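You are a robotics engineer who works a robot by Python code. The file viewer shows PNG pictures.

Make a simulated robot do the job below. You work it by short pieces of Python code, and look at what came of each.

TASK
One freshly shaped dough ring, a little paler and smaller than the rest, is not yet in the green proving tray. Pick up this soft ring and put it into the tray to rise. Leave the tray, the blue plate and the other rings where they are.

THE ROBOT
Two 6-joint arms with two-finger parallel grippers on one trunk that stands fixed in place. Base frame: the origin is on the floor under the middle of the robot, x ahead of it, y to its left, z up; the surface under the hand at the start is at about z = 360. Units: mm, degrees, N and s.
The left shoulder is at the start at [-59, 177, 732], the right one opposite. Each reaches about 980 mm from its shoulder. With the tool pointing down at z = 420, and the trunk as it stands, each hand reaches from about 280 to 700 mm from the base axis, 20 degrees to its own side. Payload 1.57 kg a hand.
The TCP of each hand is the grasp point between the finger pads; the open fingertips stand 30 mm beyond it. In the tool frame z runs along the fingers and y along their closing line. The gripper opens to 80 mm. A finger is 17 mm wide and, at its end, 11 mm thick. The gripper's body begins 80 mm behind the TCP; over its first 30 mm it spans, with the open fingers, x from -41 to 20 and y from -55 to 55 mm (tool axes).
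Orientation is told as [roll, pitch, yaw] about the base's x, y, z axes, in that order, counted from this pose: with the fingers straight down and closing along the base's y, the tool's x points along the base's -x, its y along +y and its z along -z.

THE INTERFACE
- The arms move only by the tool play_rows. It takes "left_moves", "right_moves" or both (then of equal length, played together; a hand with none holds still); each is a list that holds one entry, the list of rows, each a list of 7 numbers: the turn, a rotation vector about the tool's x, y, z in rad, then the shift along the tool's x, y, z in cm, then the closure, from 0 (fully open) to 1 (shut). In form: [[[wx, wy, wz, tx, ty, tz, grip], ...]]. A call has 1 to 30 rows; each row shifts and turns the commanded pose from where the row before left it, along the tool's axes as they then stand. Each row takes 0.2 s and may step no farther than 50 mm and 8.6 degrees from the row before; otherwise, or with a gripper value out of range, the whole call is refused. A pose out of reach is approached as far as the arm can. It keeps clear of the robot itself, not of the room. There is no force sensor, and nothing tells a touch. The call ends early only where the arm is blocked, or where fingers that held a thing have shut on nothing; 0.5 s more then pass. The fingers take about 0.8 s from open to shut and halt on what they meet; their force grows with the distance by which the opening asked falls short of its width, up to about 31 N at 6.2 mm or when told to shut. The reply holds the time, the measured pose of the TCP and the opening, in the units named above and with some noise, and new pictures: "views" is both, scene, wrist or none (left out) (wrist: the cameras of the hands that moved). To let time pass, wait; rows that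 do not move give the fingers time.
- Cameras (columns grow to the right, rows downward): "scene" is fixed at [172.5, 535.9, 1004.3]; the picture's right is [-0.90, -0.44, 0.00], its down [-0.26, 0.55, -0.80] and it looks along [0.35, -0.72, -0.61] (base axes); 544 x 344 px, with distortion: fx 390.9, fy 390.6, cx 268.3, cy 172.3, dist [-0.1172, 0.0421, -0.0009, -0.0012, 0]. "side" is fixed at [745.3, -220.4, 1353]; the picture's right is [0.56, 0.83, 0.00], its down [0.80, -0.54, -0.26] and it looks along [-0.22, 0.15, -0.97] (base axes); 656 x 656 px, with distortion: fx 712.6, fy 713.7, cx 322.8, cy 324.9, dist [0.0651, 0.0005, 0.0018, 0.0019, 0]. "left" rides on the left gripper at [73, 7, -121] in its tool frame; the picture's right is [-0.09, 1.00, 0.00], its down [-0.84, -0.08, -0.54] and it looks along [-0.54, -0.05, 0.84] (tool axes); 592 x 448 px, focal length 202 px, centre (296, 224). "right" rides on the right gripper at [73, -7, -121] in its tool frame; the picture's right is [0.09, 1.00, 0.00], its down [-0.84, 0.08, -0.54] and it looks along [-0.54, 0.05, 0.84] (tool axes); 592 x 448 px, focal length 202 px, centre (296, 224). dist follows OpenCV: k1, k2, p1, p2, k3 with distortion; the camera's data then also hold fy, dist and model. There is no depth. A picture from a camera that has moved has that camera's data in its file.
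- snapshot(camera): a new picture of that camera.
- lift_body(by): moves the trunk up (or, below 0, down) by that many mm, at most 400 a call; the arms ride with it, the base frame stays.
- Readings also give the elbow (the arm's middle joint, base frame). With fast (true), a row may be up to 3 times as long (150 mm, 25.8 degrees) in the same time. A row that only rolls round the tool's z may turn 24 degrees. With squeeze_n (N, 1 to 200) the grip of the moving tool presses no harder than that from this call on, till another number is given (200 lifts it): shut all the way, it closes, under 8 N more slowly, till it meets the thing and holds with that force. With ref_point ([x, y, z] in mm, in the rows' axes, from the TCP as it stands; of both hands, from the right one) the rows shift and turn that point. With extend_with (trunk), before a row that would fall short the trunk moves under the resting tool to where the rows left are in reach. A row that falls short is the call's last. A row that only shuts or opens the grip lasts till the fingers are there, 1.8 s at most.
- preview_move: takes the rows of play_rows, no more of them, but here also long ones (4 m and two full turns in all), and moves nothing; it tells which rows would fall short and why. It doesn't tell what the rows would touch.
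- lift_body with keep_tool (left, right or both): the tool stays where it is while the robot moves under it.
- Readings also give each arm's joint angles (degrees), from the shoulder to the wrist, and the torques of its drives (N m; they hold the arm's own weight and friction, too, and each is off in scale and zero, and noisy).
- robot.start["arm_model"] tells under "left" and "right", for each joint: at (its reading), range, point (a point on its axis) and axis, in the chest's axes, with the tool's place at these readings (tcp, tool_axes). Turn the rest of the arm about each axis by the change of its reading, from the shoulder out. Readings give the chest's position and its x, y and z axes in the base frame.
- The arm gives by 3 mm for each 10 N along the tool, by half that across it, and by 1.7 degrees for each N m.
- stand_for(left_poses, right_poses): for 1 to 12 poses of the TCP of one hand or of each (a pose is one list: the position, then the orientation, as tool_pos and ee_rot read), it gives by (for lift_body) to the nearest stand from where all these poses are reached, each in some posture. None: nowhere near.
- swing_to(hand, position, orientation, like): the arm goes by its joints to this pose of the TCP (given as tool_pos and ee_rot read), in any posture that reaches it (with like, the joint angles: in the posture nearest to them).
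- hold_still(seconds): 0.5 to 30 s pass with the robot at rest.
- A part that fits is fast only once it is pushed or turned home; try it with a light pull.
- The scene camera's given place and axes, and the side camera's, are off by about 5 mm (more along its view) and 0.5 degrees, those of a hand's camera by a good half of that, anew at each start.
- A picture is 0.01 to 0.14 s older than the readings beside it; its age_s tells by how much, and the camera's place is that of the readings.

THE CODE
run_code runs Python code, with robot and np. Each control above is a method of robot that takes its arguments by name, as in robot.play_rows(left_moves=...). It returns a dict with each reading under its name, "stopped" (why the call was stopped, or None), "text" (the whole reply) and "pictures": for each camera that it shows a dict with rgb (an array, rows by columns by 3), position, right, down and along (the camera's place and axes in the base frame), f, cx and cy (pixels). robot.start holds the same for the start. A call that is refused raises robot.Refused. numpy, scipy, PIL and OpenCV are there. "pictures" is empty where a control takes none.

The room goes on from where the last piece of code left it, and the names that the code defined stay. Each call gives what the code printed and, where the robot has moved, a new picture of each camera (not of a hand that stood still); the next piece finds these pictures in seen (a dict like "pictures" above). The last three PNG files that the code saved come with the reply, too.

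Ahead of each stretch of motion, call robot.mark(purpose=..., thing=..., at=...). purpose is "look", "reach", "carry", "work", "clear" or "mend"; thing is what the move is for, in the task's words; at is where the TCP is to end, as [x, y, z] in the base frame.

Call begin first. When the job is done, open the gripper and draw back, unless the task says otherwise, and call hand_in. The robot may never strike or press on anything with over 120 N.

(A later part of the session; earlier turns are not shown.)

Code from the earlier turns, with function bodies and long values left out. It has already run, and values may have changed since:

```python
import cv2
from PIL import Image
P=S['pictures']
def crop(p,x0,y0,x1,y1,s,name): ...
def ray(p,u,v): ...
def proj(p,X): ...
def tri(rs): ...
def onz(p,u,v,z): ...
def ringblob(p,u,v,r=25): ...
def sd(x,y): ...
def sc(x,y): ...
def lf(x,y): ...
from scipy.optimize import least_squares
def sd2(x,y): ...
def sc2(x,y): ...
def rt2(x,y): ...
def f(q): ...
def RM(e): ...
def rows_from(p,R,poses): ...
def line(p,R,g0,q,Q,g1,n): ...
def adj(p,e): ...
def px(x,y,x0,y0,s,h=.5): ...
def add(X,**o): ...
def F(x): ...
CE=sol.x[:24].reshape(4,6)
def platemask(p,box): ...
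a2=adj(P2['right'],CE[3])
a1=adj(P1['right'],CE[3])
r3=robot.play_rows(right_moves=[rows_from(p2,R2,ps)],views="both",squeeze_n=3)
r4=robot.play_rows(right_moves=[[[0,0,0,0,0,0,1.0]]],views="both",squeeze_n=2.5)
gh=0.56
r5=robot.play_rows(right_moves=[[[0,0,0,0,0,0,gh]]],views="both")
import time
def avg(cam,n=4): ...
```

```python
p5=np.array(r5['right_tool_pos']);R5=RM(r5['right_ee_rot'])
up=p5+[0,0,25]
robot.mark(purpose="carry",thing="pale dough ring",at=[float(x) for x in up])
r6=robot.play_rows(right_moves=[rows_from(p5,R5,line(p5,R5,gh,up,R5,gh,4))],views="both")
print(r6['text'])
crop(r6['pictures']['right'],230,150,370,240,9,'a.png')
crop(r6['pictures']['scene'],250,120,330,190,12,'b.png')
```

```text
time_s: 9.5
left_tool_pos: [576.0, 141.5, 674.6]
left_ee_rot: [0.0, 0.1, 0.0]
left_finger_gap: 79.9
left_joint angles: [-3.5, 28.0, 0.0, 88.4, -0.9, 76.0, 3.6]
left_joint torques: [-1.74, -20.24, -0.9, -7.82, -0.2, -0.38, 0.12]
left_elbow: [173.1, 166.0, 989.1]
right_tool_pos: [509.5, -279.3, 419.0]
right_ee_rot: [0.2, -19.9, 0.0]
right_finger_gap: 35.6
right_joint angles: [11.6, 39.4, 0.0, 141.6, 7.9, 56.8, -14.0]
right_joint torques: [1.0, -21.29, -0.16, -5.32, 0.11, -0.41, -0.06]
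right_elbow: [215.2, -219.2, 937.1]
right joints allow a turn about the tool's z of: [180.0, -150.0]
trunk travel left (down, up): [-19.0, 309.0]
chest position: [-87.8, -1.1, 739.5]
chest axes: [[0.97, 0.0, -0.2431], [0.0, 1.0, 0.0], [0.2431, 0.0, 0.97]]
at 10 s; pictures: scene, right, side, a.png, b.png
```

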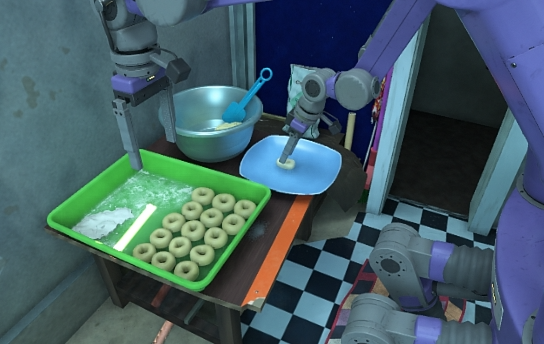

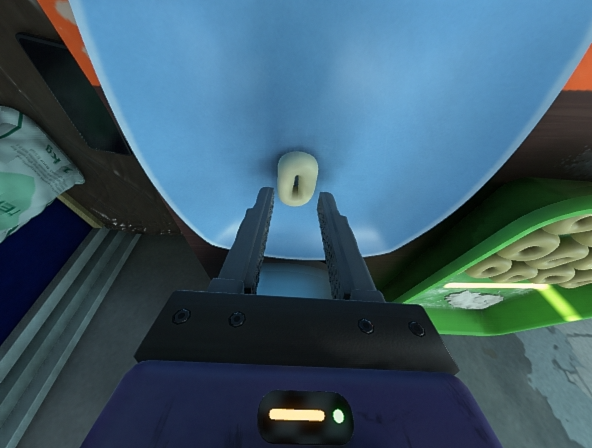

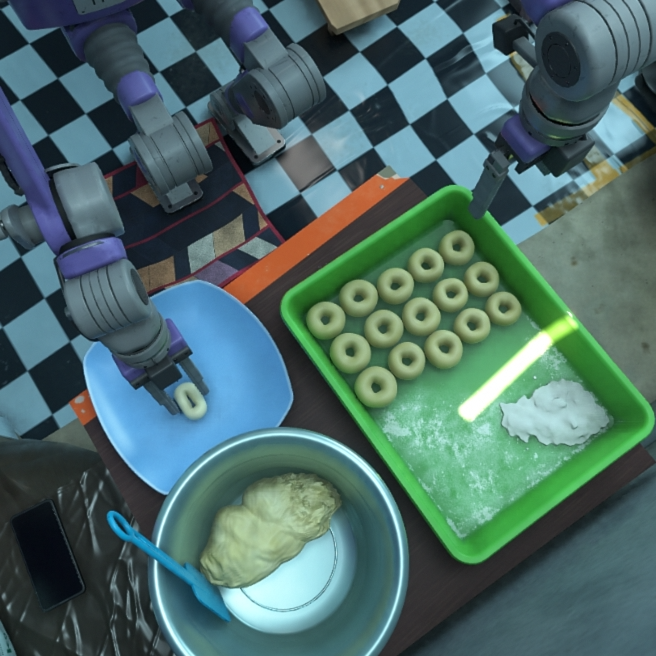

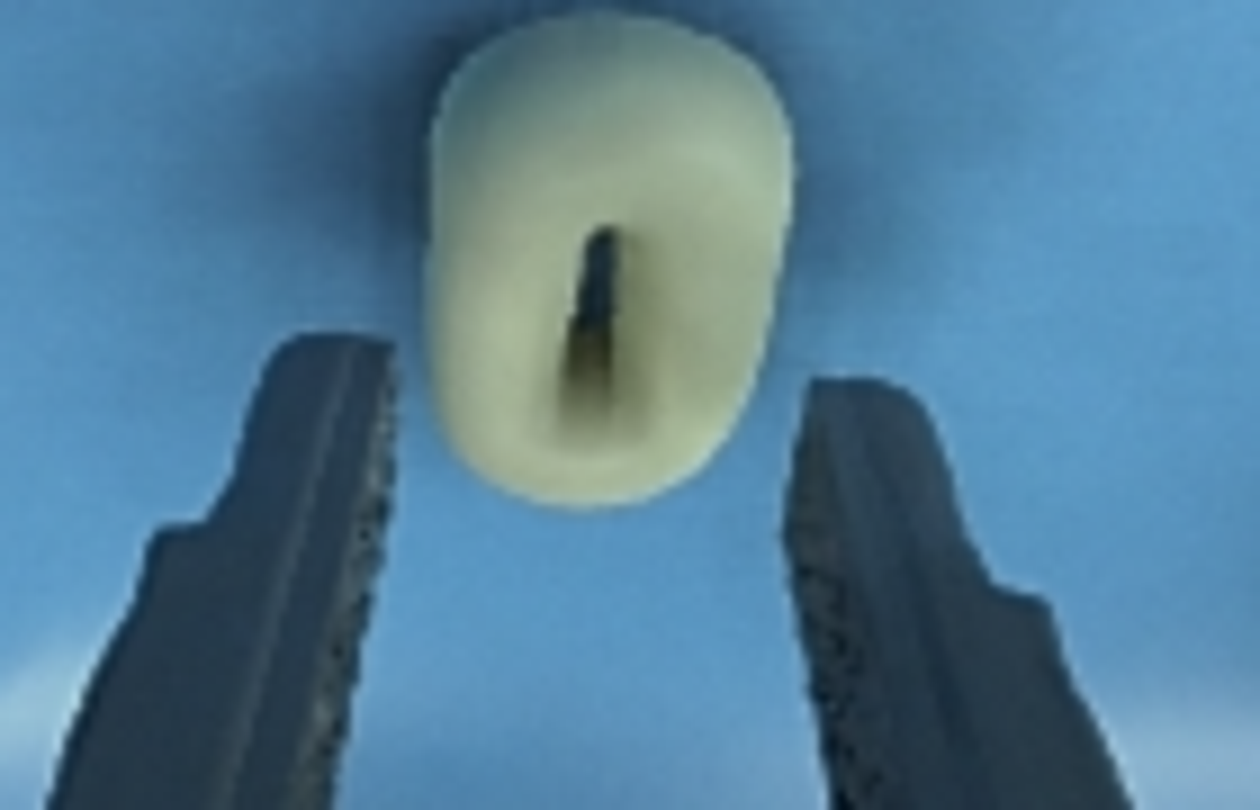

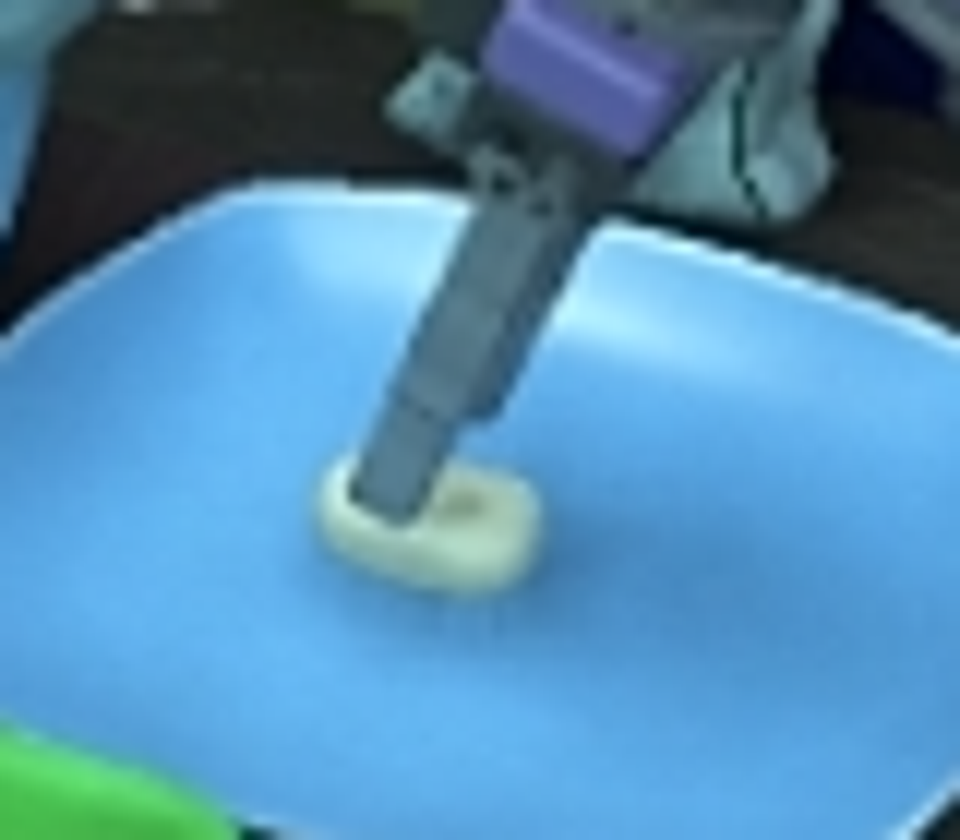

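```python
P6=r6['pictures'];P6['side']=robot.snapshot(camera='side')['pictures']['side']
def contour(p,u,v,r,s=6):
    a=np.asarray(p['rgb']).astype(np.float32)[v-r:v+r,u-r:u+r]
    a=cv2.resize(a,None,fx=s,fy=s,interpolation=cv2.INTER_CUBIC)
    q=cv2.GaussianBlur((a[...,1]-a[...,2])/(a.sum(2)+30),(0,0),2)
    bg=np.median(np.r_[q[0],q[-1]]);fg=np.percentile(q,92)
    m=(q>bg+0.42*(fg-bg)).astype(np.uint8)
    c=max(cv2.findContours(m,cv2.RETR_EXTERNAL,cv2.CHAIN_APPROX_NONE)[0],key=cv2.contourArea)
    vis=np.clip(a,0,255).astype(np.uint8).copy();cv2.drawContours(vis,[c],-1,(255,0,0),1)
    return (c[:,0]+.5)/s-.5+[u-r,v-r],cv2.resize(vis,(400,400))
VV=[(adj(P['side'],CE[0]),190,400,25,0),(adj(P['scene'],CE[1]),286,163,12,0),(adj(P['left'],CE[2]),74,125,24,.5),(adj(P['right'],CE[3]),269,185,15,.5),(a1,297,180,30,.5),(a2,295,199,35,.5)]
CS=[];vis=[]
for p,u,v,r,h in VV:
    cc,vi=contour(p,u,v,r);CS.append(cc+h);vis.append(vi)
Image.fromarray(np.vstack([np.hstack(vis[:3]),np.hstack(vis[3:])])).save('a.png')
A_,B_=np.meshgrid(np.linspace(0,2*np.pi,72,endpoint=False),np.linspace(-np.pi/2,np.pi/2,31))
D=np.stack([np.cos(np.arange(16)*np.pi/8),np.sin(np.arange(16)*np.pi/8)])
def Ft(x):
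    rr=x[3]-8.5+8.5*np.cos(B_);dx=rr*np.cos(A_);dy=rr*np.sin(A_)
    T=np.stack([dx,dy,x[4]*np.sin(B_)+x[5]*dx+x[6]*dy],-1).reshape(-1,3)+x[:3]
    return np.concatenate([(proj(v[0],T)@D).max(0)-(cc@D).max(0) for v,cc in zip(VV,CS)])
ft=least_squares(Ft,[517,-280,368,23.5,9,0,0]);print('ring fit',np.round(ft.x,3),ft.fun.std())
sA,cA,lA,rA=[adj(P[k],CE[i]) for i,k in enumerate(['side','scene','left','right'])]
print('table corner',tri([ray(sA,*px(28,428,60,260,3)),ray(rA,*px(76,183,190,100,5,0)),ray(a1,106,47)]))
print('strip corner',tri([ray(sA,*px(71,497,60,260,3)),ray(rA,*px(91,276,190,100,5,0)),ray(a1,137,107.5)]))
for q in [(72,305),(410,58),(697,415),(318,698),(600,185),(150,525),(215,150)]:
    print('rim',np.round(onz(sA,*px(*q,60,260,3),385)))
for q in [(400,69),(430,641),(134,300),(698,330)]: print('rim r',np.round(onz(rA,*px(*q,190,100,5,0),385)))
for q in [(420,222),(410,535),(262,390),(585,390)]: print('floor edge',np.round(onz(rA,*px(*q,190,100,5,0),363)))
cc,vi=contour(P6['side'],190,401,26)
W=np.array([onz(sA,*u,368) for u in cc[::4]]);print('now',cv2.fitEllipse(W[:,:2].astype(np.float32)),W.min(0),W.max(0))
a=np.asarray(P['right']['rgb'],float)[108:235,210:337,0];Image.fromarray(np.clip((cv2.resize(cv2.GaussianBlur(a,(0,0),.8),None,fx=7,fy=7,interpolation=cv2.INTER_CUBIC)-70)*3.5,0,255).astype(np.uint8)).save('b.png')
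a=np.asarray(P['side']['rgb'],float)[270:500,75:305,0];Image.fromarray(np.clip((cv2.resize(cv2.GaussianBlur(a,(0,0),.8),None,fx=4,fy=4,interpolation=cv2.INTER_CUBIC)-70)*3.5,0,255).astype(np.uint8)).save('c.png')
```

```text
ring fit [ 517.8   -279.878  369.205   23.466    9.854   -0.017   -0.044] 0.44740453512072853
table corner (array([ 422.59355616, -421.54467584,  356.14883712]), [0.5, 1.4, 1.1])
strip corner (array([ 461.81209051, -420.4191819 ,  357.13528514]), [0.7, 1.1, 0.7])
rim [ 394. -372.  385.]
rim [ 377. -182.  385.]
rim [ 596. -163.  385.]
rim [ 607. -368.  385.]
rim [ 480. -141.  385.]
rim [ 501. -392.  385.]
rim [ 365. -281.  385.]
rim r [ 362. -278.  385.]
rim r [ 629. -257.  385.]
rim r [ 461. -392.  385.]
rim r [ 452. -145.  385.]
floor edge [ 422. -271.  363.]
floor edge [ 578. -271.  363.]
floor edge [ 506. -344.  363.]
floor edge [ 492. -189.  363.]
now ((514.7376098632812, -277.35003662109375), (41.924217224121094, 61.82729721069336), 70.80497741699219) [ 487.34905822 -297.58935616  368.        ] [ 545.56375833 -251.59563247  368.        ]
at 10 s; pictures: a.png, b.png, c.png
```

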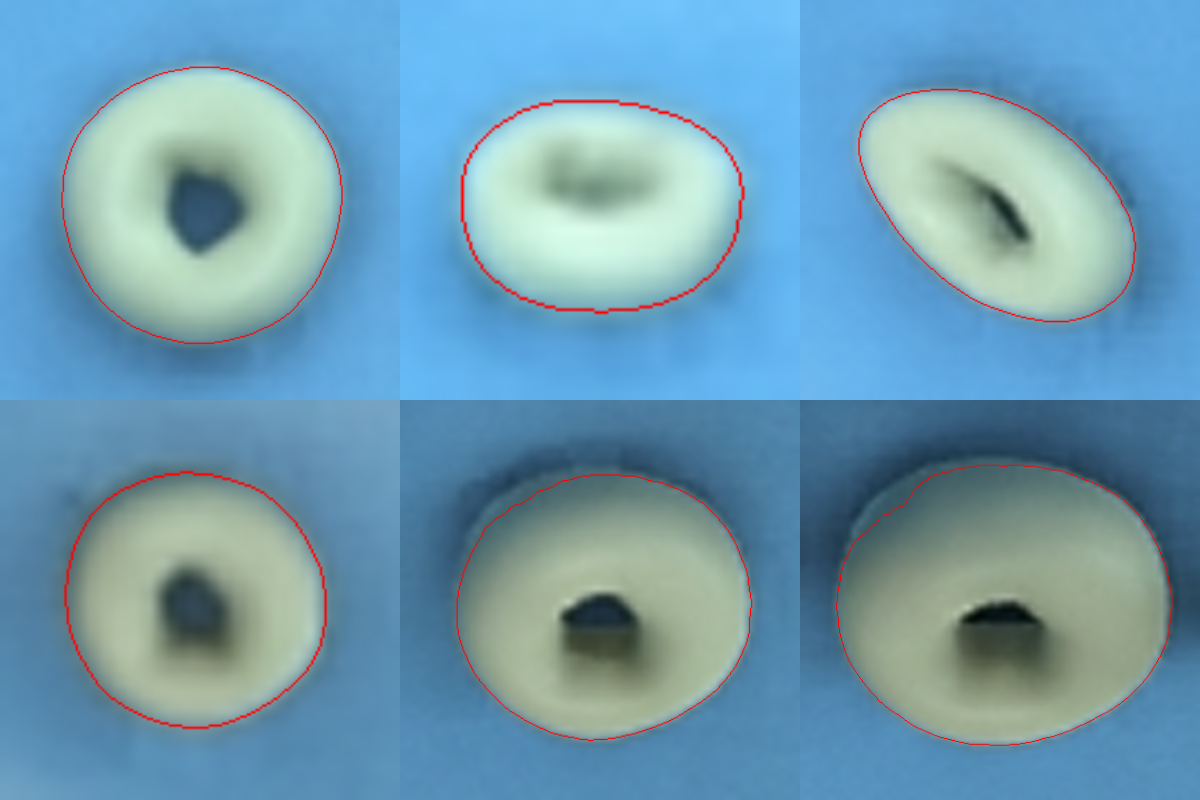

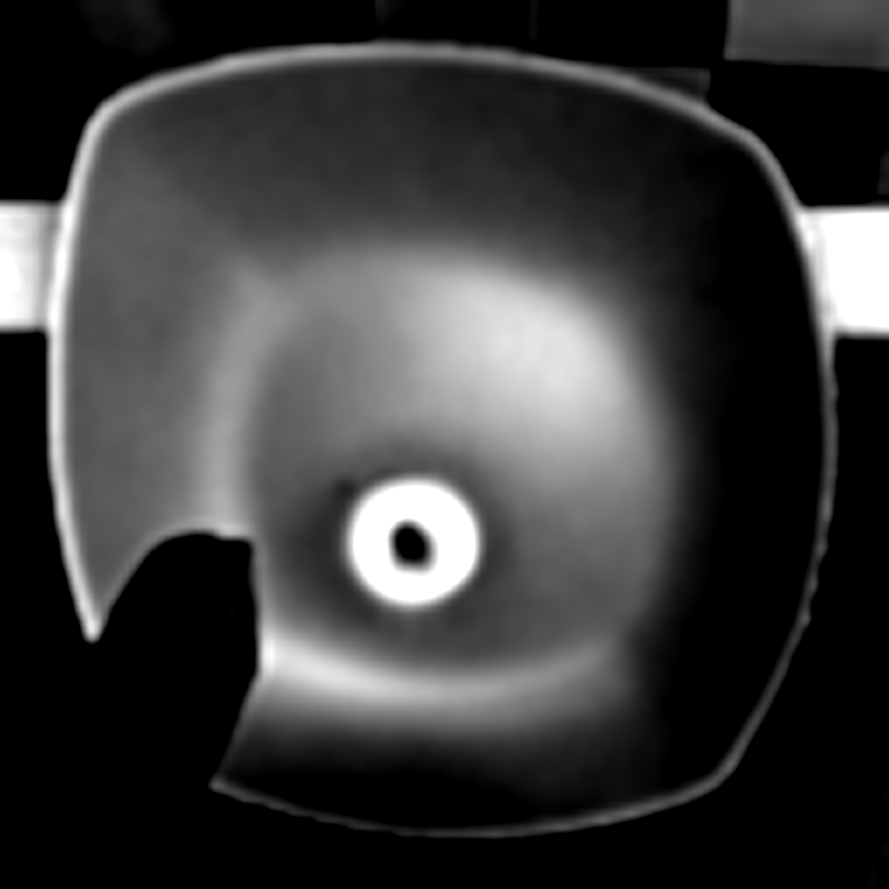

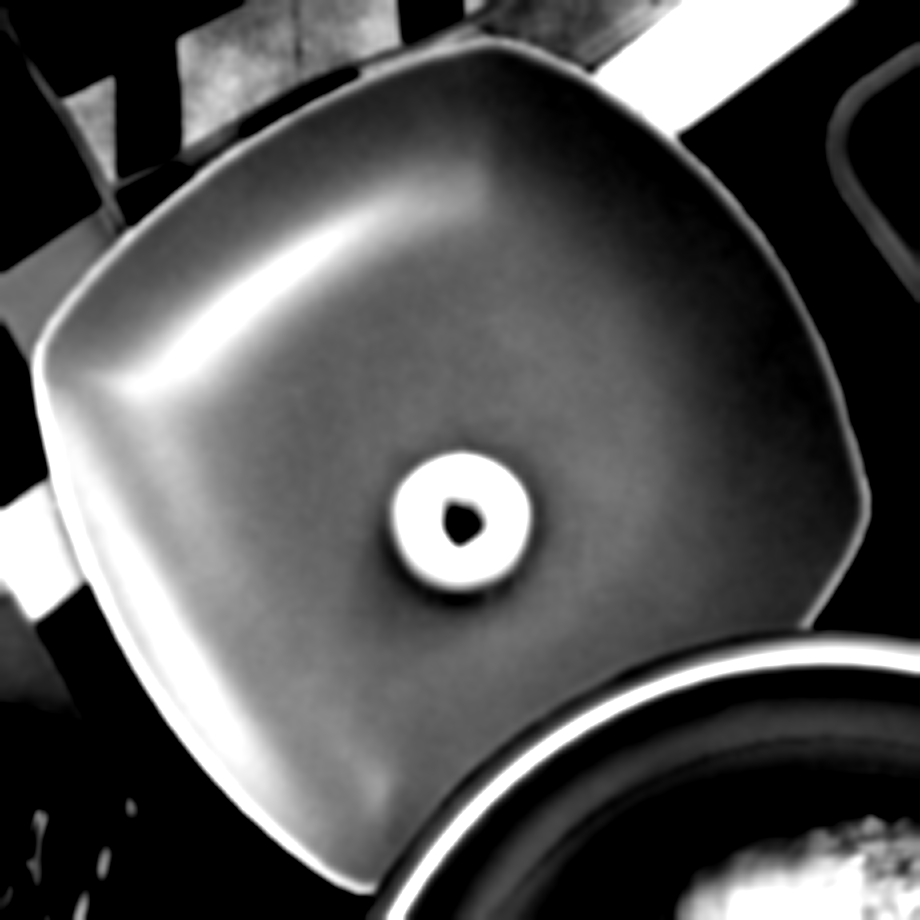

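```python
a6=adj(P6['right'],CE[3])
out=[(610,11),(700,27),(765,80),(793,160),(782,260),(762,360),(715,455),(650,498),(585,510),(510,496),(455,450),(430,370),(427,270),(432,140),(460,70),(530,24)]
cc=np.array([px(*q,230,150,9,0) for q in out])
def Fo(x):
    ca,sa=np.cos(A_),np.sin(A_)
    u=np.sign(ca)*(x[2]-x[3])+(x[3]-8+8*np.cos(B_))*ca;v=(x[3]-8+8*np.cos(B_))*sa
    t=np.radians(x[4]);T=np.stack([x[0]+u*np.cos(t)-v*np.sin(t),x[1]+u*np.sin(t)+v*np.cos(t),369+10*np.sin(B_)],-1).reshape(-1,3)
    return (proj(a6,T)@D).max(0)-(cc@D).max(0)
fo=least_squares(Fo,[517,-280,27,17,0]);print(np.round(fo.x,1),fo.fun.std())
print('slot',onz(a6,*px(603,228,230,150,9,0),374),onz(a6,*px(585,430,230,150,9,0),374))
print('side centre',onz(sA,190.6,400.5,369),'slot',onz(sA,*px(435,400,160,370,16),369),onz(sA,*px(548,592,160,370,16),369))
p6=np.array(r6['right_tool_pos']);R6=RM(r6['right_ee_rot'])
for yaw in(-92,88):
    Qg=RM([0,-15,yaw]);Qp=RM([0,-15,0])
    g=np.array([517.5,-280,367])-30*Qg[:,2];t=np.array([706,-20,368])-30*Qp[:,2]
    print(yaw,robot.preview_move(right_moves=[rows_from(p6,R6,[(g,Qg,gh),(g+[0,0,90],Qg,gh),(t+[0,0,70],Qp,gh),(t,Qp,gh)])])['text'])
```

```text
[ 520.5 -279.7   27.6   16.6   -0.5] 0.3134410208429176
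slot [ 510.03500659 -280.06345337  374.        ] [ 536.09709823 -279.59127888  374.        ]
side centre [ 518.27073295 -279.67886252  369.        ] slot [ 508.09661752 -279.85816473  369.        ] [ 527.81435913 -280.36615612  369.        ]
-92 every row is in reach
88 every row is in reach
at 10 s; pictures: scene, side
```

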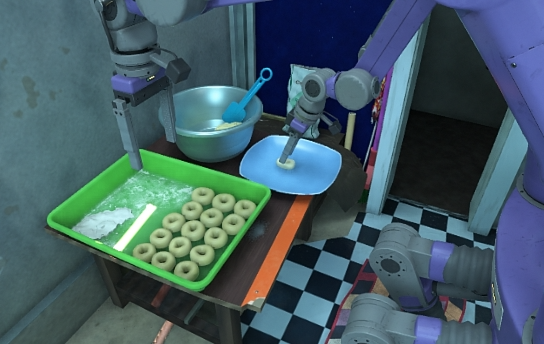

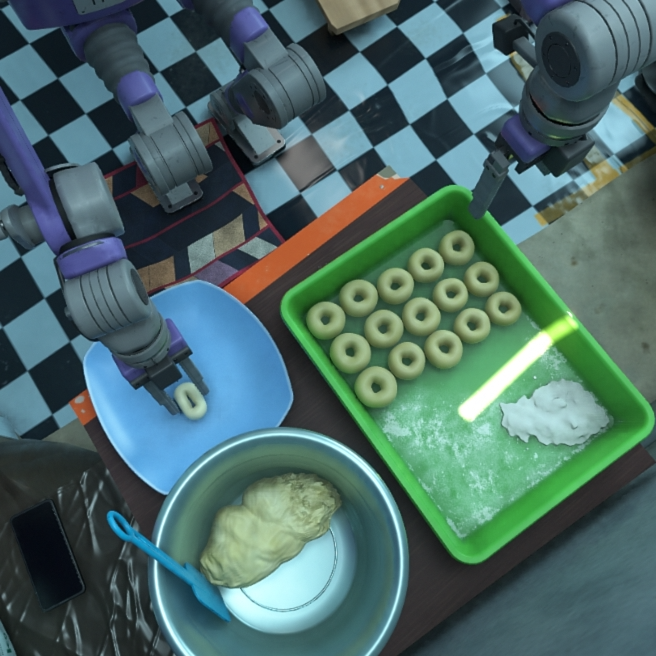

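```python
tip6=p6+30*R6[:,2]
w=np.array([.35,.75]+[1]*9+[.8,.45,.15]);ss=np.cumsum(w)/w.sum()
tipg=np.array([518.7,-280.3,369.5]);go=0.15
zs=[tip6[2]]*12+[389.5,386,380,374,370.5,369.5]
ps=[]
for i,z in enumerate(zs):
    s_=ss[min(i,len(ss)-1)]
    Qi=RM([0.2*(1-s_),-19.9+4.9*s_,-91*s_]);tp=tip6+(tipg-tip6)*s_;tp[2]=z
    ps.append((tp-30*Qi[:,2],Qi,gh+(go-gh)*min(1,s_*1.4)))
rows=rows_from(p6,R6,ps)
print(max(np.degrees(np.linalg.norm(r[:3])) for r in rows))
pv=robot.preview_move(right_moves=[rows])['text'];print(pv)
if 'every row' in pv:
    robot.mark(purpose="mend",thing="pale dough ring",at=[float(x) for x in ps[-1][0]])
    r7=robot.play_rows(right_moves=[rows],views="both")
    print(ps[-1][0],r7['text'])
    crop(r7['pictures']['right'],230,150,370,240,9,'a.png')
    crop(robot.snapshot(camera='side')['pictures']['side'],130,340,250,450,9,'c.png')
```

```text
7.930221915417254
every row is in reach
[ 518.83551046 -272.53661123  398.47777479] time_s: 13.4
left_tool_pos: [576.0, 141.5, 674.6]
left_ee_rot: [0.0, 0.1, 0.0]
left_finger_gap: 79.9
left_joint angles: [-3.5, 28.0, 0.0, 88.4, -0.9, 76.0, 3.6]
left_joint torques: [-2.26, -19.87, -1.8, -8.13, -0.23, -0.37, 0.17]
left_elbow: [173.1, 166.0, 989.1]
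right_tool_pos: [518.9, -273.1, 397.7]
right_ee_rot: [-0.1, -15.3, -90.8]
right_finger_gap: 67.7
right_joint angles: [3.7, 47.8, 0.0, 131.2, -14.9, 75.8, 90.9]
right_joint torques: [0.44, -23.17, -0.09, -6.12, -0.19, -0.06, -0.04]
right_elbow: [245.9, -193.7, 892.7]
right joints allow a turn about the tool's z of: [80.0, -260.0]
trunk travel left (down, up): [-19.0, 309.0]
chest position: [-87.8, -1.1, 739.5]
chest axes: [[0.97, 0.0, -0.2431], [0.0, 1.0, 0.0], [0.2431, 0.0, 0.97]]
at 13 s; pictures: scene, right, side, a.png, c.png
```

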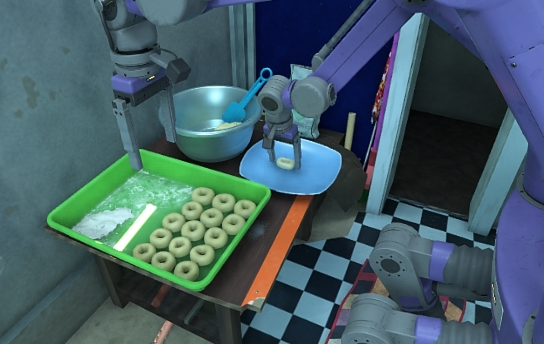

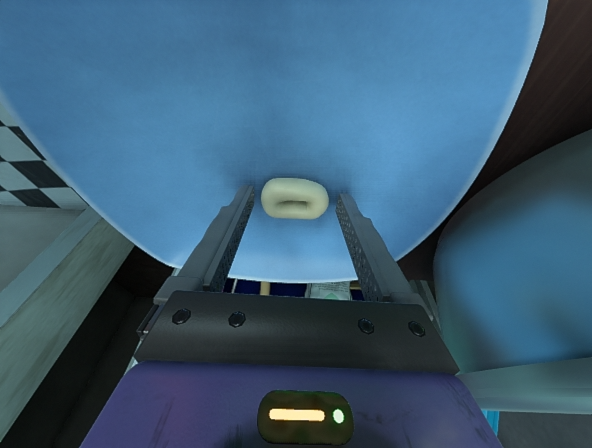

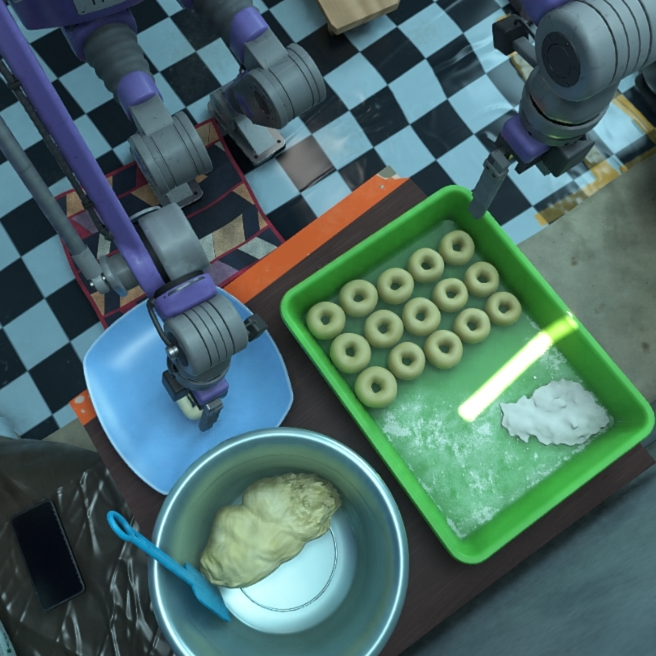

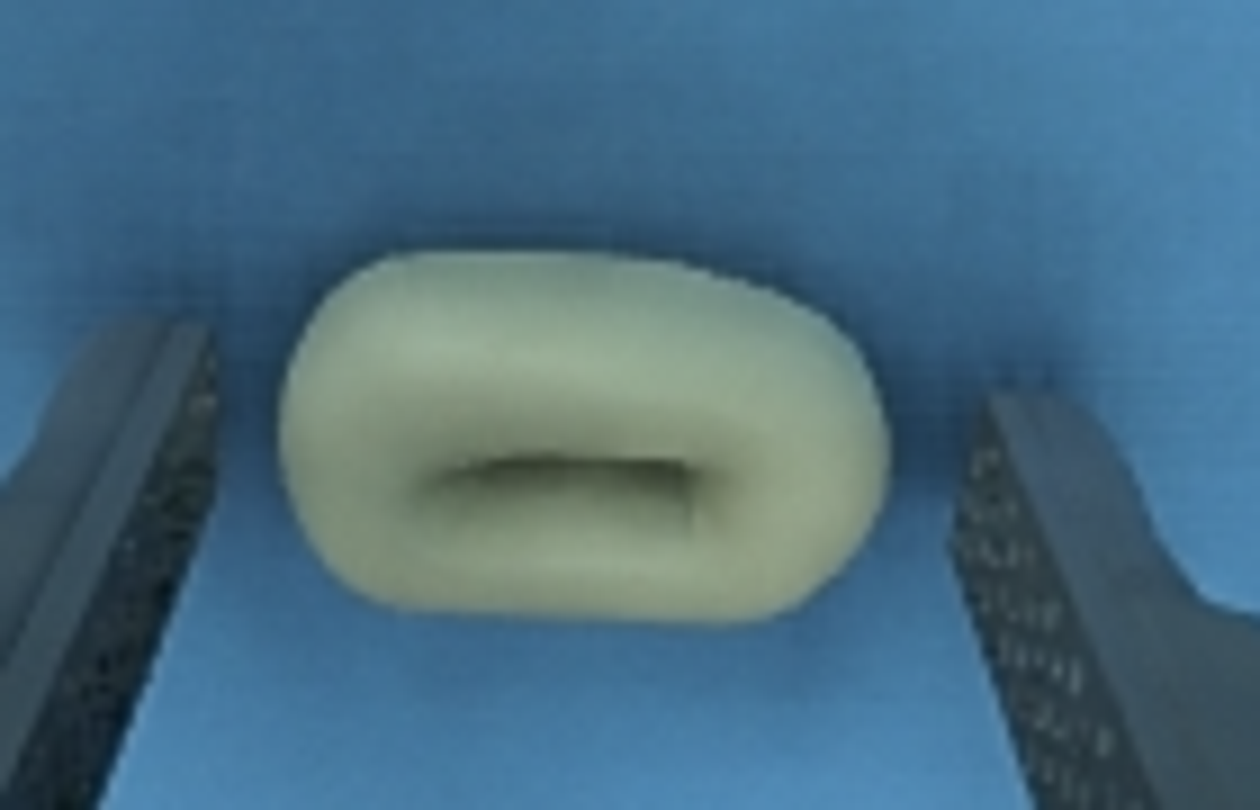

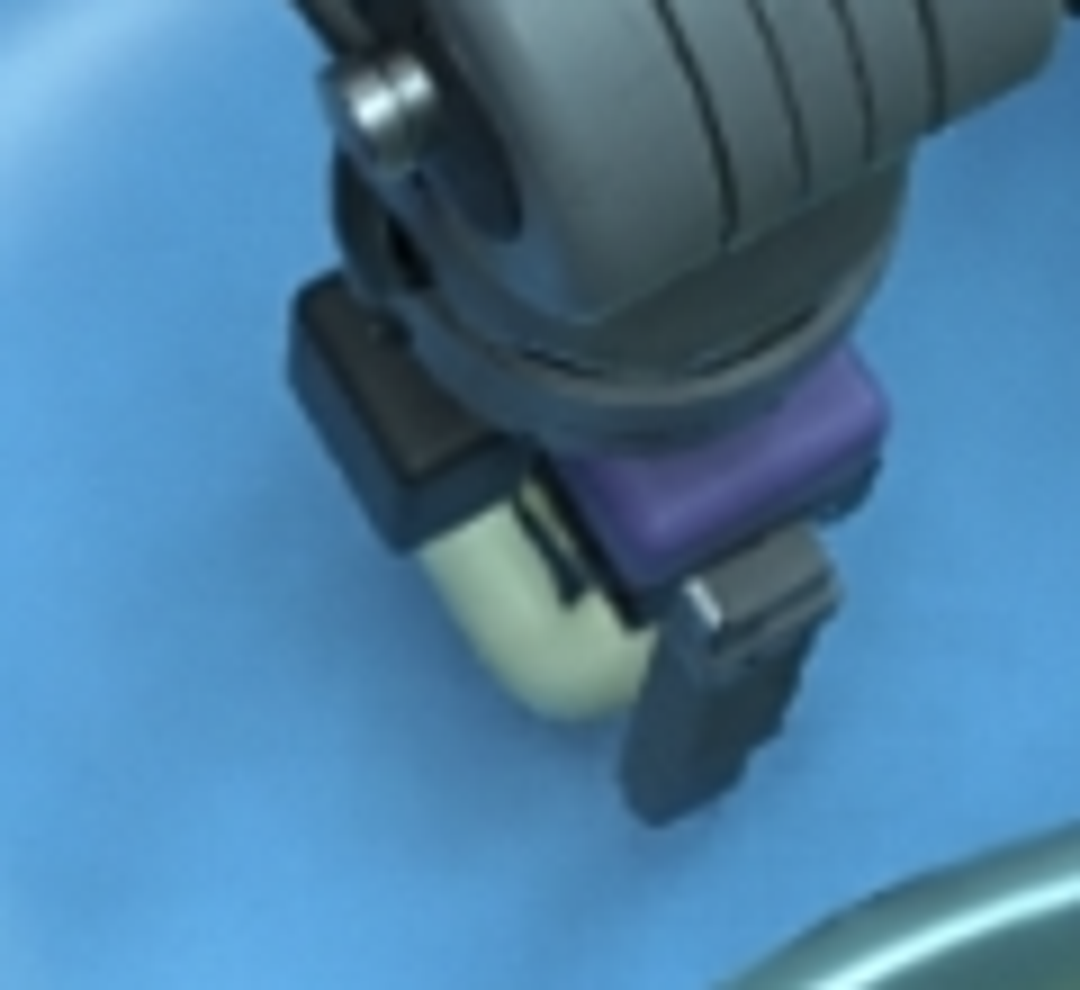

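```python
p7=np.array(r7['right_tool_pos']);R7=RM(r7['right_ee_rot'])
q=p7+[-0.3,0,-2.3];gh=0.49
robot.mark(purpose="mend",thing="pale dough ring",at=[float(x) for x in q])
rows=rows_from(p7,R7,[(q,R7,0.27)])+[[0,0,0,0,0,0,gh]]
r8=robot.play_rows(right_moves=[rows],views="both")
print(r8['text'])
crop(r8['pictures']['right'],230,150,370,240,9,'a.png')
crop(r8['pictures']['scene'],250,120,330,190,12,'b.png')
```

```text
time_s: 15.5
left_tool_pos: [576.0, 141.4, 674.6]
left_ee_rot: [0.0, 0.1, 0.0]
left_finger_gap: 79.9
left_joint angles: [-3.5, 28.0, 0.0, 88.4, -0.9, 76.0, 3.6]
left_joint torques: [-2.08, -19.73, -2.13, -8.21, -0.21, -0.3, 0.11]
left_elbow: [173.1, 166.0, 989.1]
right_tool_pos: [517.7, -272.3, 396.0]
right_ee_rot: [-0.2, -15.3, -90.8]
right_finger_gap: 40.9
right_joint angles: [3.7, 48.0, 0.0, 131.4, -14.9, 75.8, 90.9]
right_joint torques: [0.36, -23.29, -0.13, -6.06, -0.22, -0.03, -0.03]
right_elbow: [239.9, -194.7, 891.4]
right joints allow a turn about the tool's z of: [80.0, -260.0]
trunk travel left (down, up): [-19.0, 309.0]
chest position: [-87.8, -1.1, 739.5]
chest axes: [[0.97, 0.0, -0.2431], [0.0, 1.0, 0.0], [0.2431, 0.0, 0.97]]
at 16 s; pictures: scene, right, side, a.png, b.png
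```

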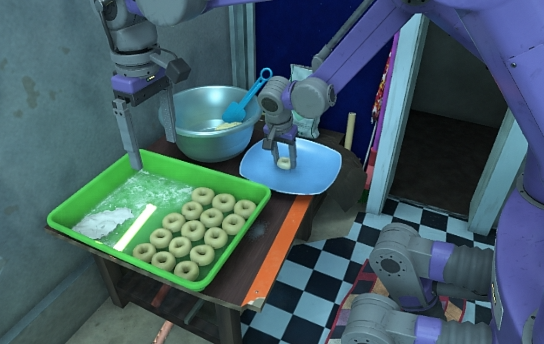

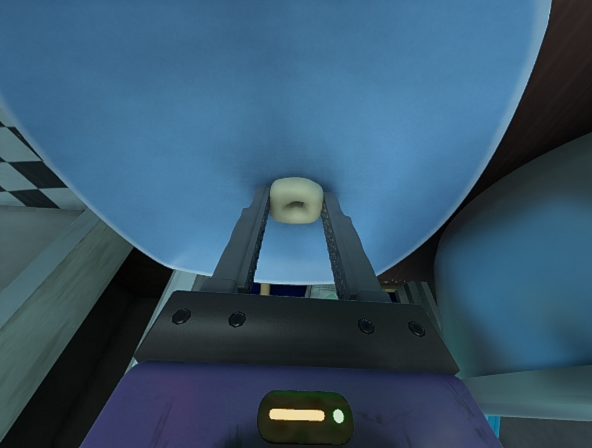

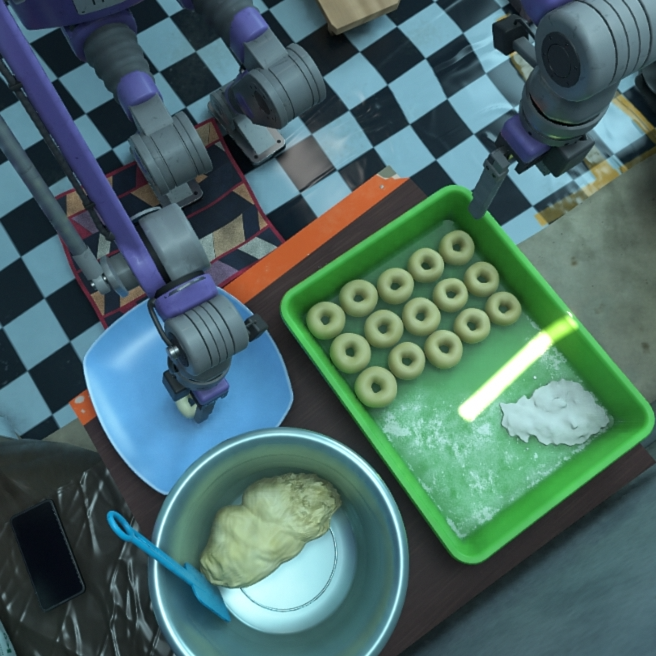

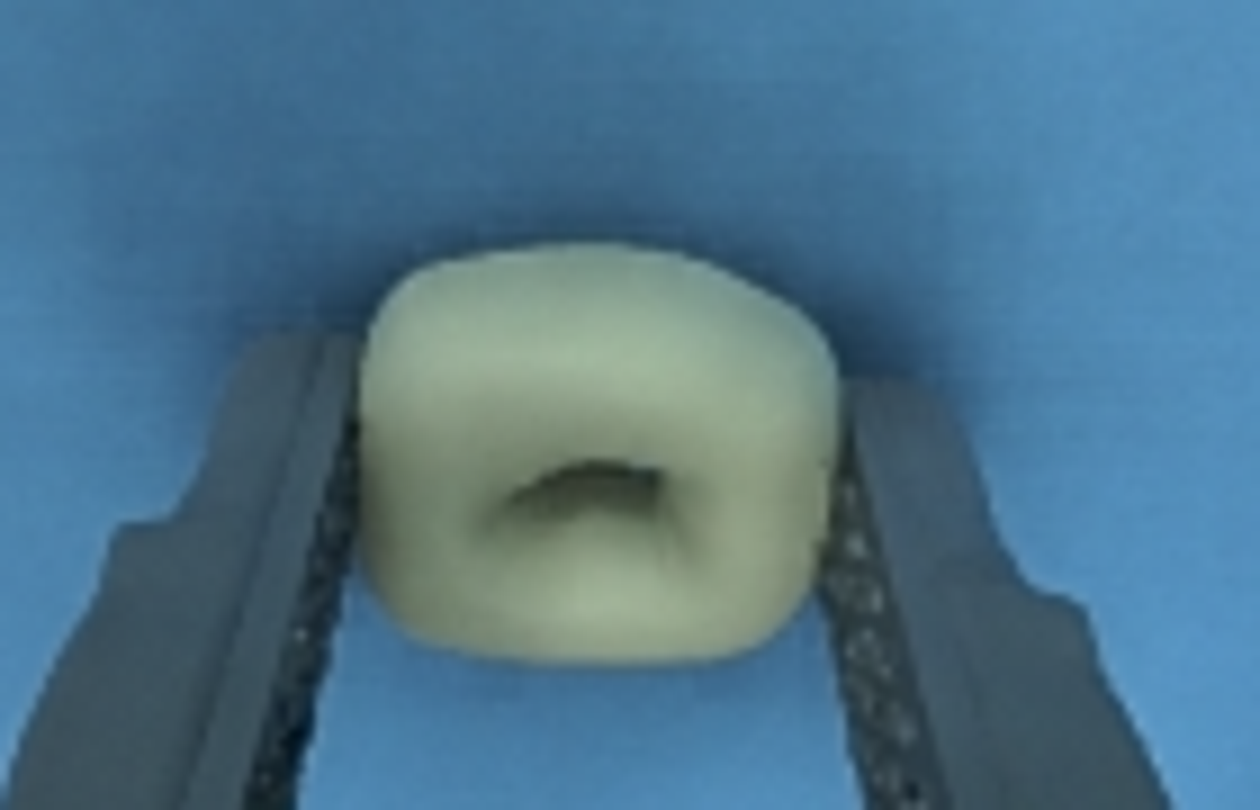

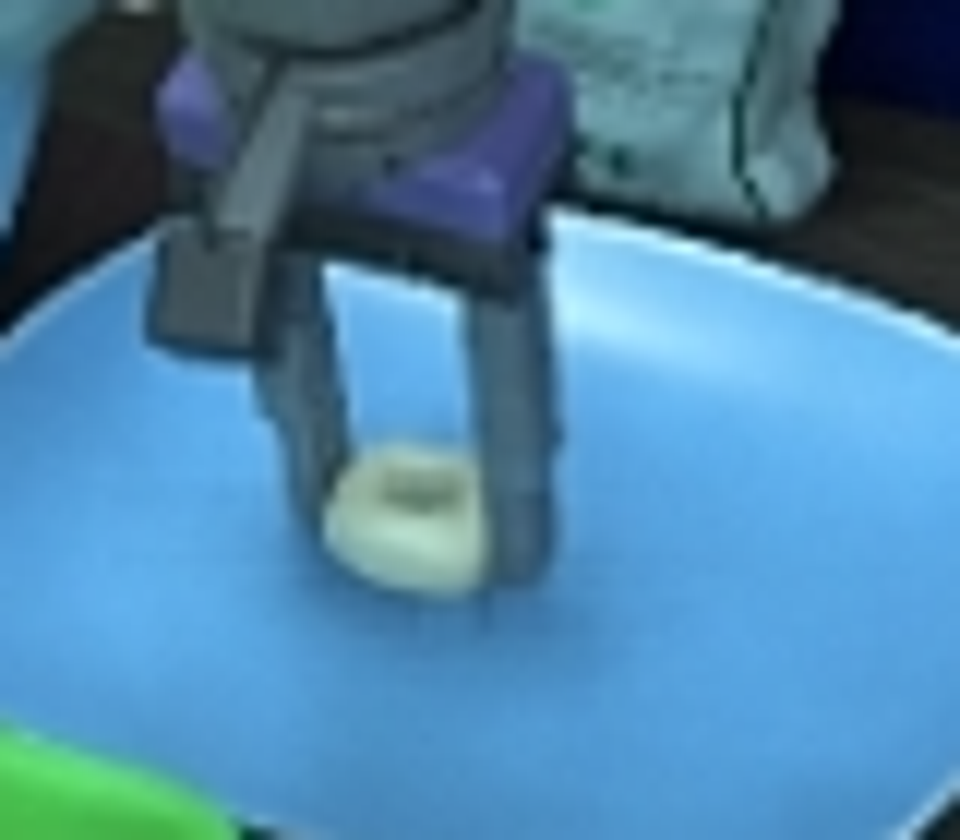

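```python
p8=np.array(r8['right_tool_pos']);R8=RM(r8['right_ee_rot'])
gh=0.532;up=p8+[0,0,20]
robot.mark(purpose="carry",thing="pale dough ring",at=[float(x) for x in up])
r9=robot.play_rows(right_moves=[[[0,0,0,0,0,0,gh]]+rows_from(p8,R8,line(p8,R8,gh,up,R8,gh,4))],views="both")
print(r9['text'])
crop(r9['pictures']['right'],230,150,370,240,9,'a.png')
crop(r9['pictures']['scene'],250,120,330,190,12,'b.png')
```

```text
time_s: 17.2
left_tool_pos: [576.0, 141.5, 674.6]
left_ee_rot: [0.0, 0.1, 0.0]
left_finger_gap: 79.9
left_joint angles: [-3.5, 28.0, 0.0, 88.4, -0.9, 76.0, 3.6]
left_joint torques: [-1.64, -20.76, -1.66, -8.24, -0.22, -0.39, 0.12]
left_elbow: [173.1, 166.0, 989.1]
right_tool_pos: [518.9, -272.4, 416.8]
right_ee_rot: [-0.2, -15.3, -90.8]
right_finger_gap: 37.0
right_joint angles: [3.7, 45.2, 0.0, 129.6, -14.9, 75.8, 90.9]
right_joint torques: [0.88, -22.76, -0.17, -6.22, -0.24, -0.07, -0.05]
right_elbow: [237.3, -191.1, 908.9]
right joints allow a turn about the tool's z of: [80.0, -260.0]
trunk travel left (down, up): [-19.0, 309.0]
chest position: [-87.8, -1.1, 739.5]
chest axes: [[0.97, 0.0, -0.2431], [0.0, 1.0, 0.0], [0.2431, 0.0, 0.97]]
at 17 s; pictures: scene, right, side, a.png, b.png
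```

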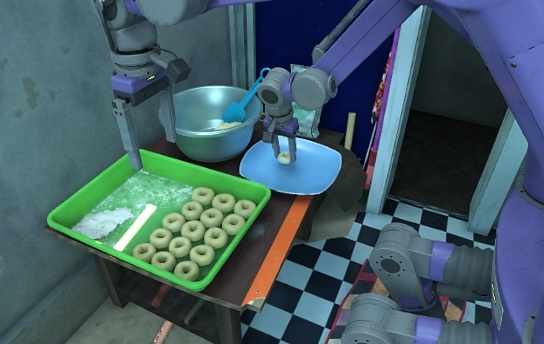

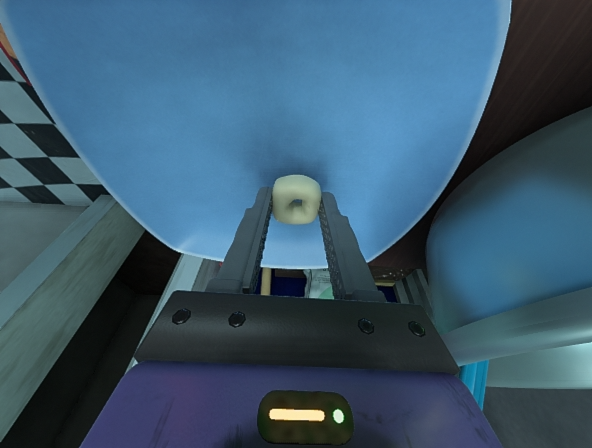

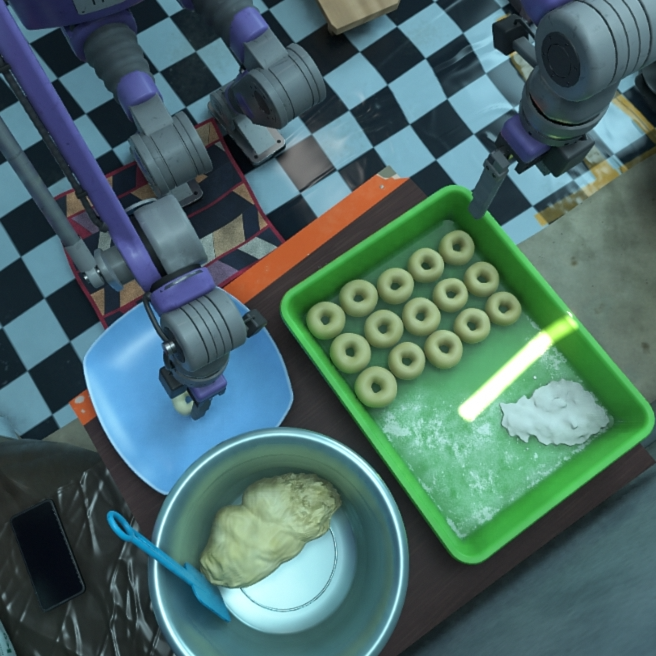

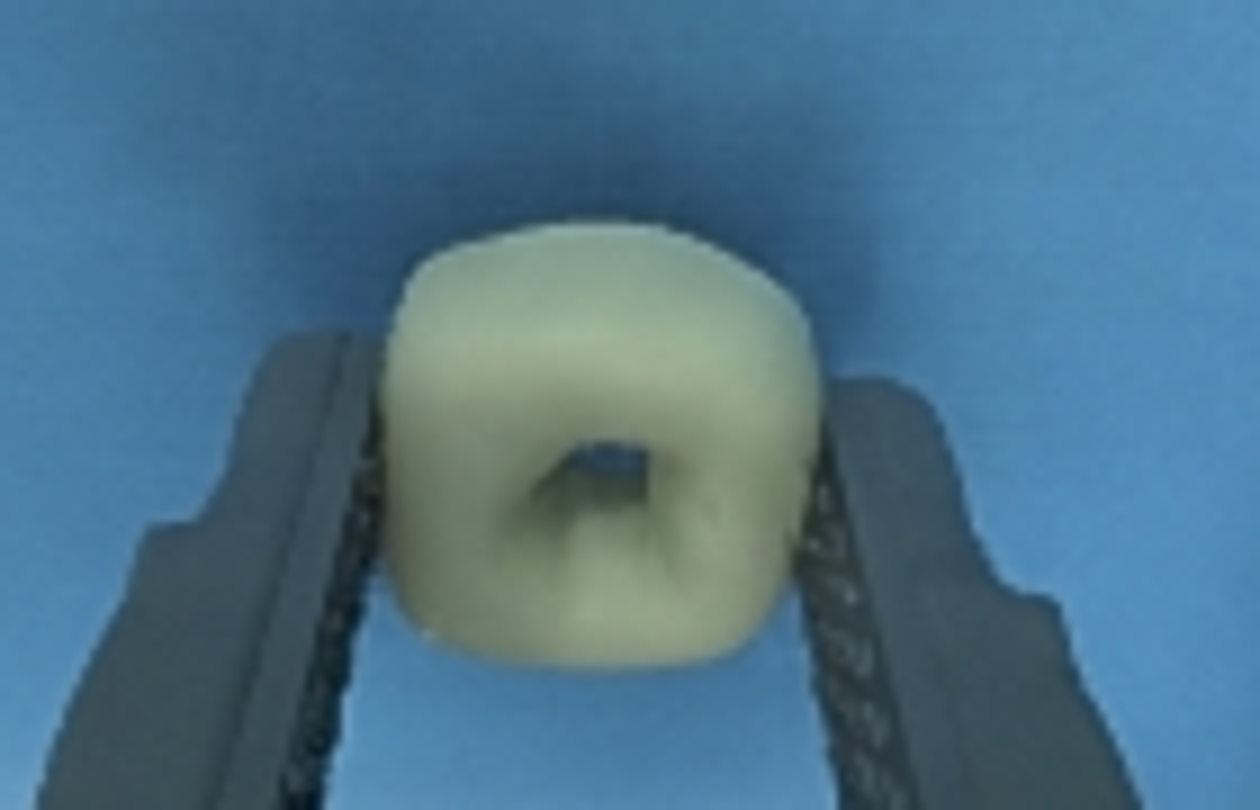

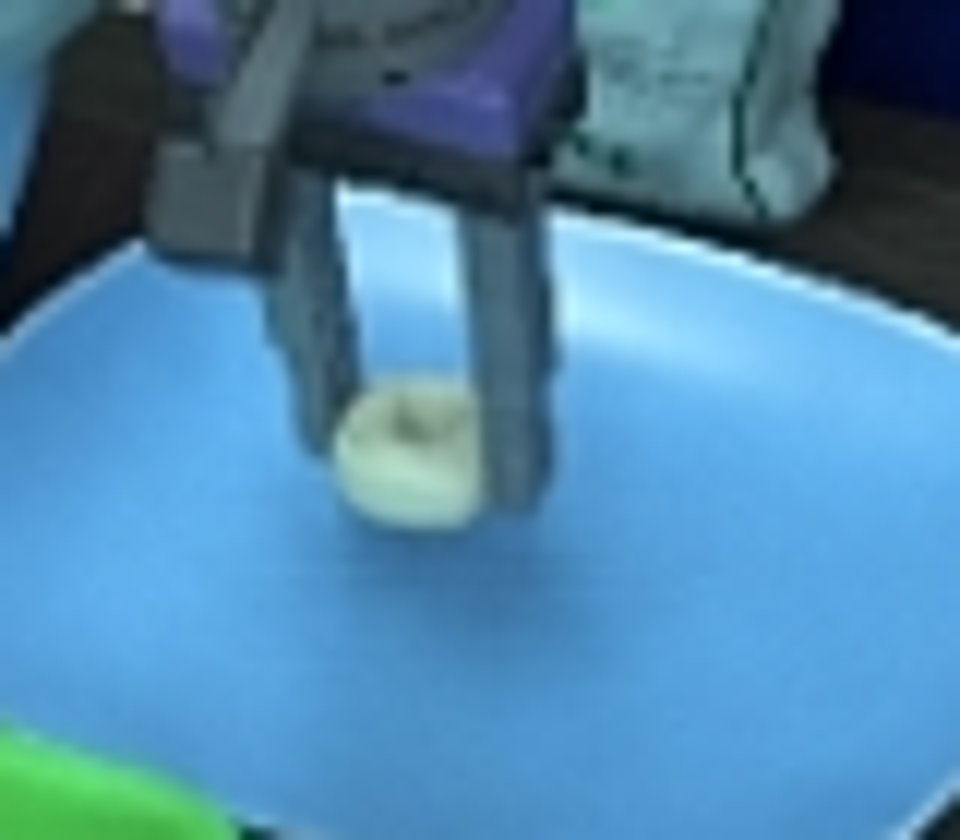

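```python
from scipy.interpolate import CubicSpline
p9=np.array(r9['right_tool_pos']);e9=np.array(r9['right_ee_rot']);R9=RM(e9)
tip9=p9+30*R9[:,2]
K=np.array([tip9,[525,-252,428],[562,-165,451],[625,-76,452],[688,-30,428],[706,-22,380]])
d=np.r_[0,np.cumsum(np.linalg.norm(np.diff(K,axis=0),axis=1))];sp=CubicSpline(d/d[-1],K,bc_type='natural')
n=19;ps=[]
for i in range(1,n+1):
    u=i/n;s_=u*u*(3-2*u)
    Qi=RM(e9+(np.array([0,-16,0])-e9)*s_)
    ps.append((sp(s_)-30*Qi[:,2],Qi,gh))
rows=rows_from(p9,R9,ps)
pv=robot.preview_move(right_moves=[rows])['text'];print(pv)
if 'every row' in pv:
    robot.mark(purpose="carry",thing="pale dough ring",at=[float(x) for x in ps[-1][0]])
    r10=robot.play_rows(right_moves=[rows],views="both")
    print(ps[-1][0],r10['text'])
    crop(r10['pictures']['right'],200,110,400,260,6,'a.png')
    crop(r10['pictures']['scene'],120,150,230,240,10,'b.png')
    crop(robot.snapshot(camera='side')['pictures']['side'],350,330,490,470,8,'c.png')
```

```text
every row is in reach
[697.73087933 -22.         408.83785088] time_s: 21.5
left_tool_pos: [576.0, 141.4, 674.6]
left_ee_rot: [0.0, 0.1, 0.0]
left_finger_gap: 79.9
left_joint angles: [-3.5, 28.0, 0.0, 88.4, -0.9, 76.0, 3.6]
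left_joint torques: [-1.94, -20.04, -2.2, -8.11, -0.2, -0.41, 0.18]
left_elbow: [173.1, 166.0, 989.1]
right_tool_pos: [699.4, -24.6, 410.6]
right_ee_rot: [0.2, -16.1, -0.1]
right_finger_gap: 36.9
right_joint angles: [-12.3, 65.4, 0.0, 104.9, -7.0, 60.6, 14.3]
right_joint torques: [-1.63, -28.52, -0.13, -9.22, -0.08, -0.29, 0.03]
right_elbow: [272.2, -111.2, 794.0]
right joints allow a turn about the tool's z of: [150.0, -180.0]
trunk travel left (down, up): [-19.0, 309.0]
chest position: [-87.8, -1.1, 739.6]
chest axes: [[0.97, 0.0, -0.2431], [0.0, 1.0, 0.0], [0.2431, 0.0, 0.97]]
at 21 s; pictures: scene, right, side, a.png, b.png, c.png
```

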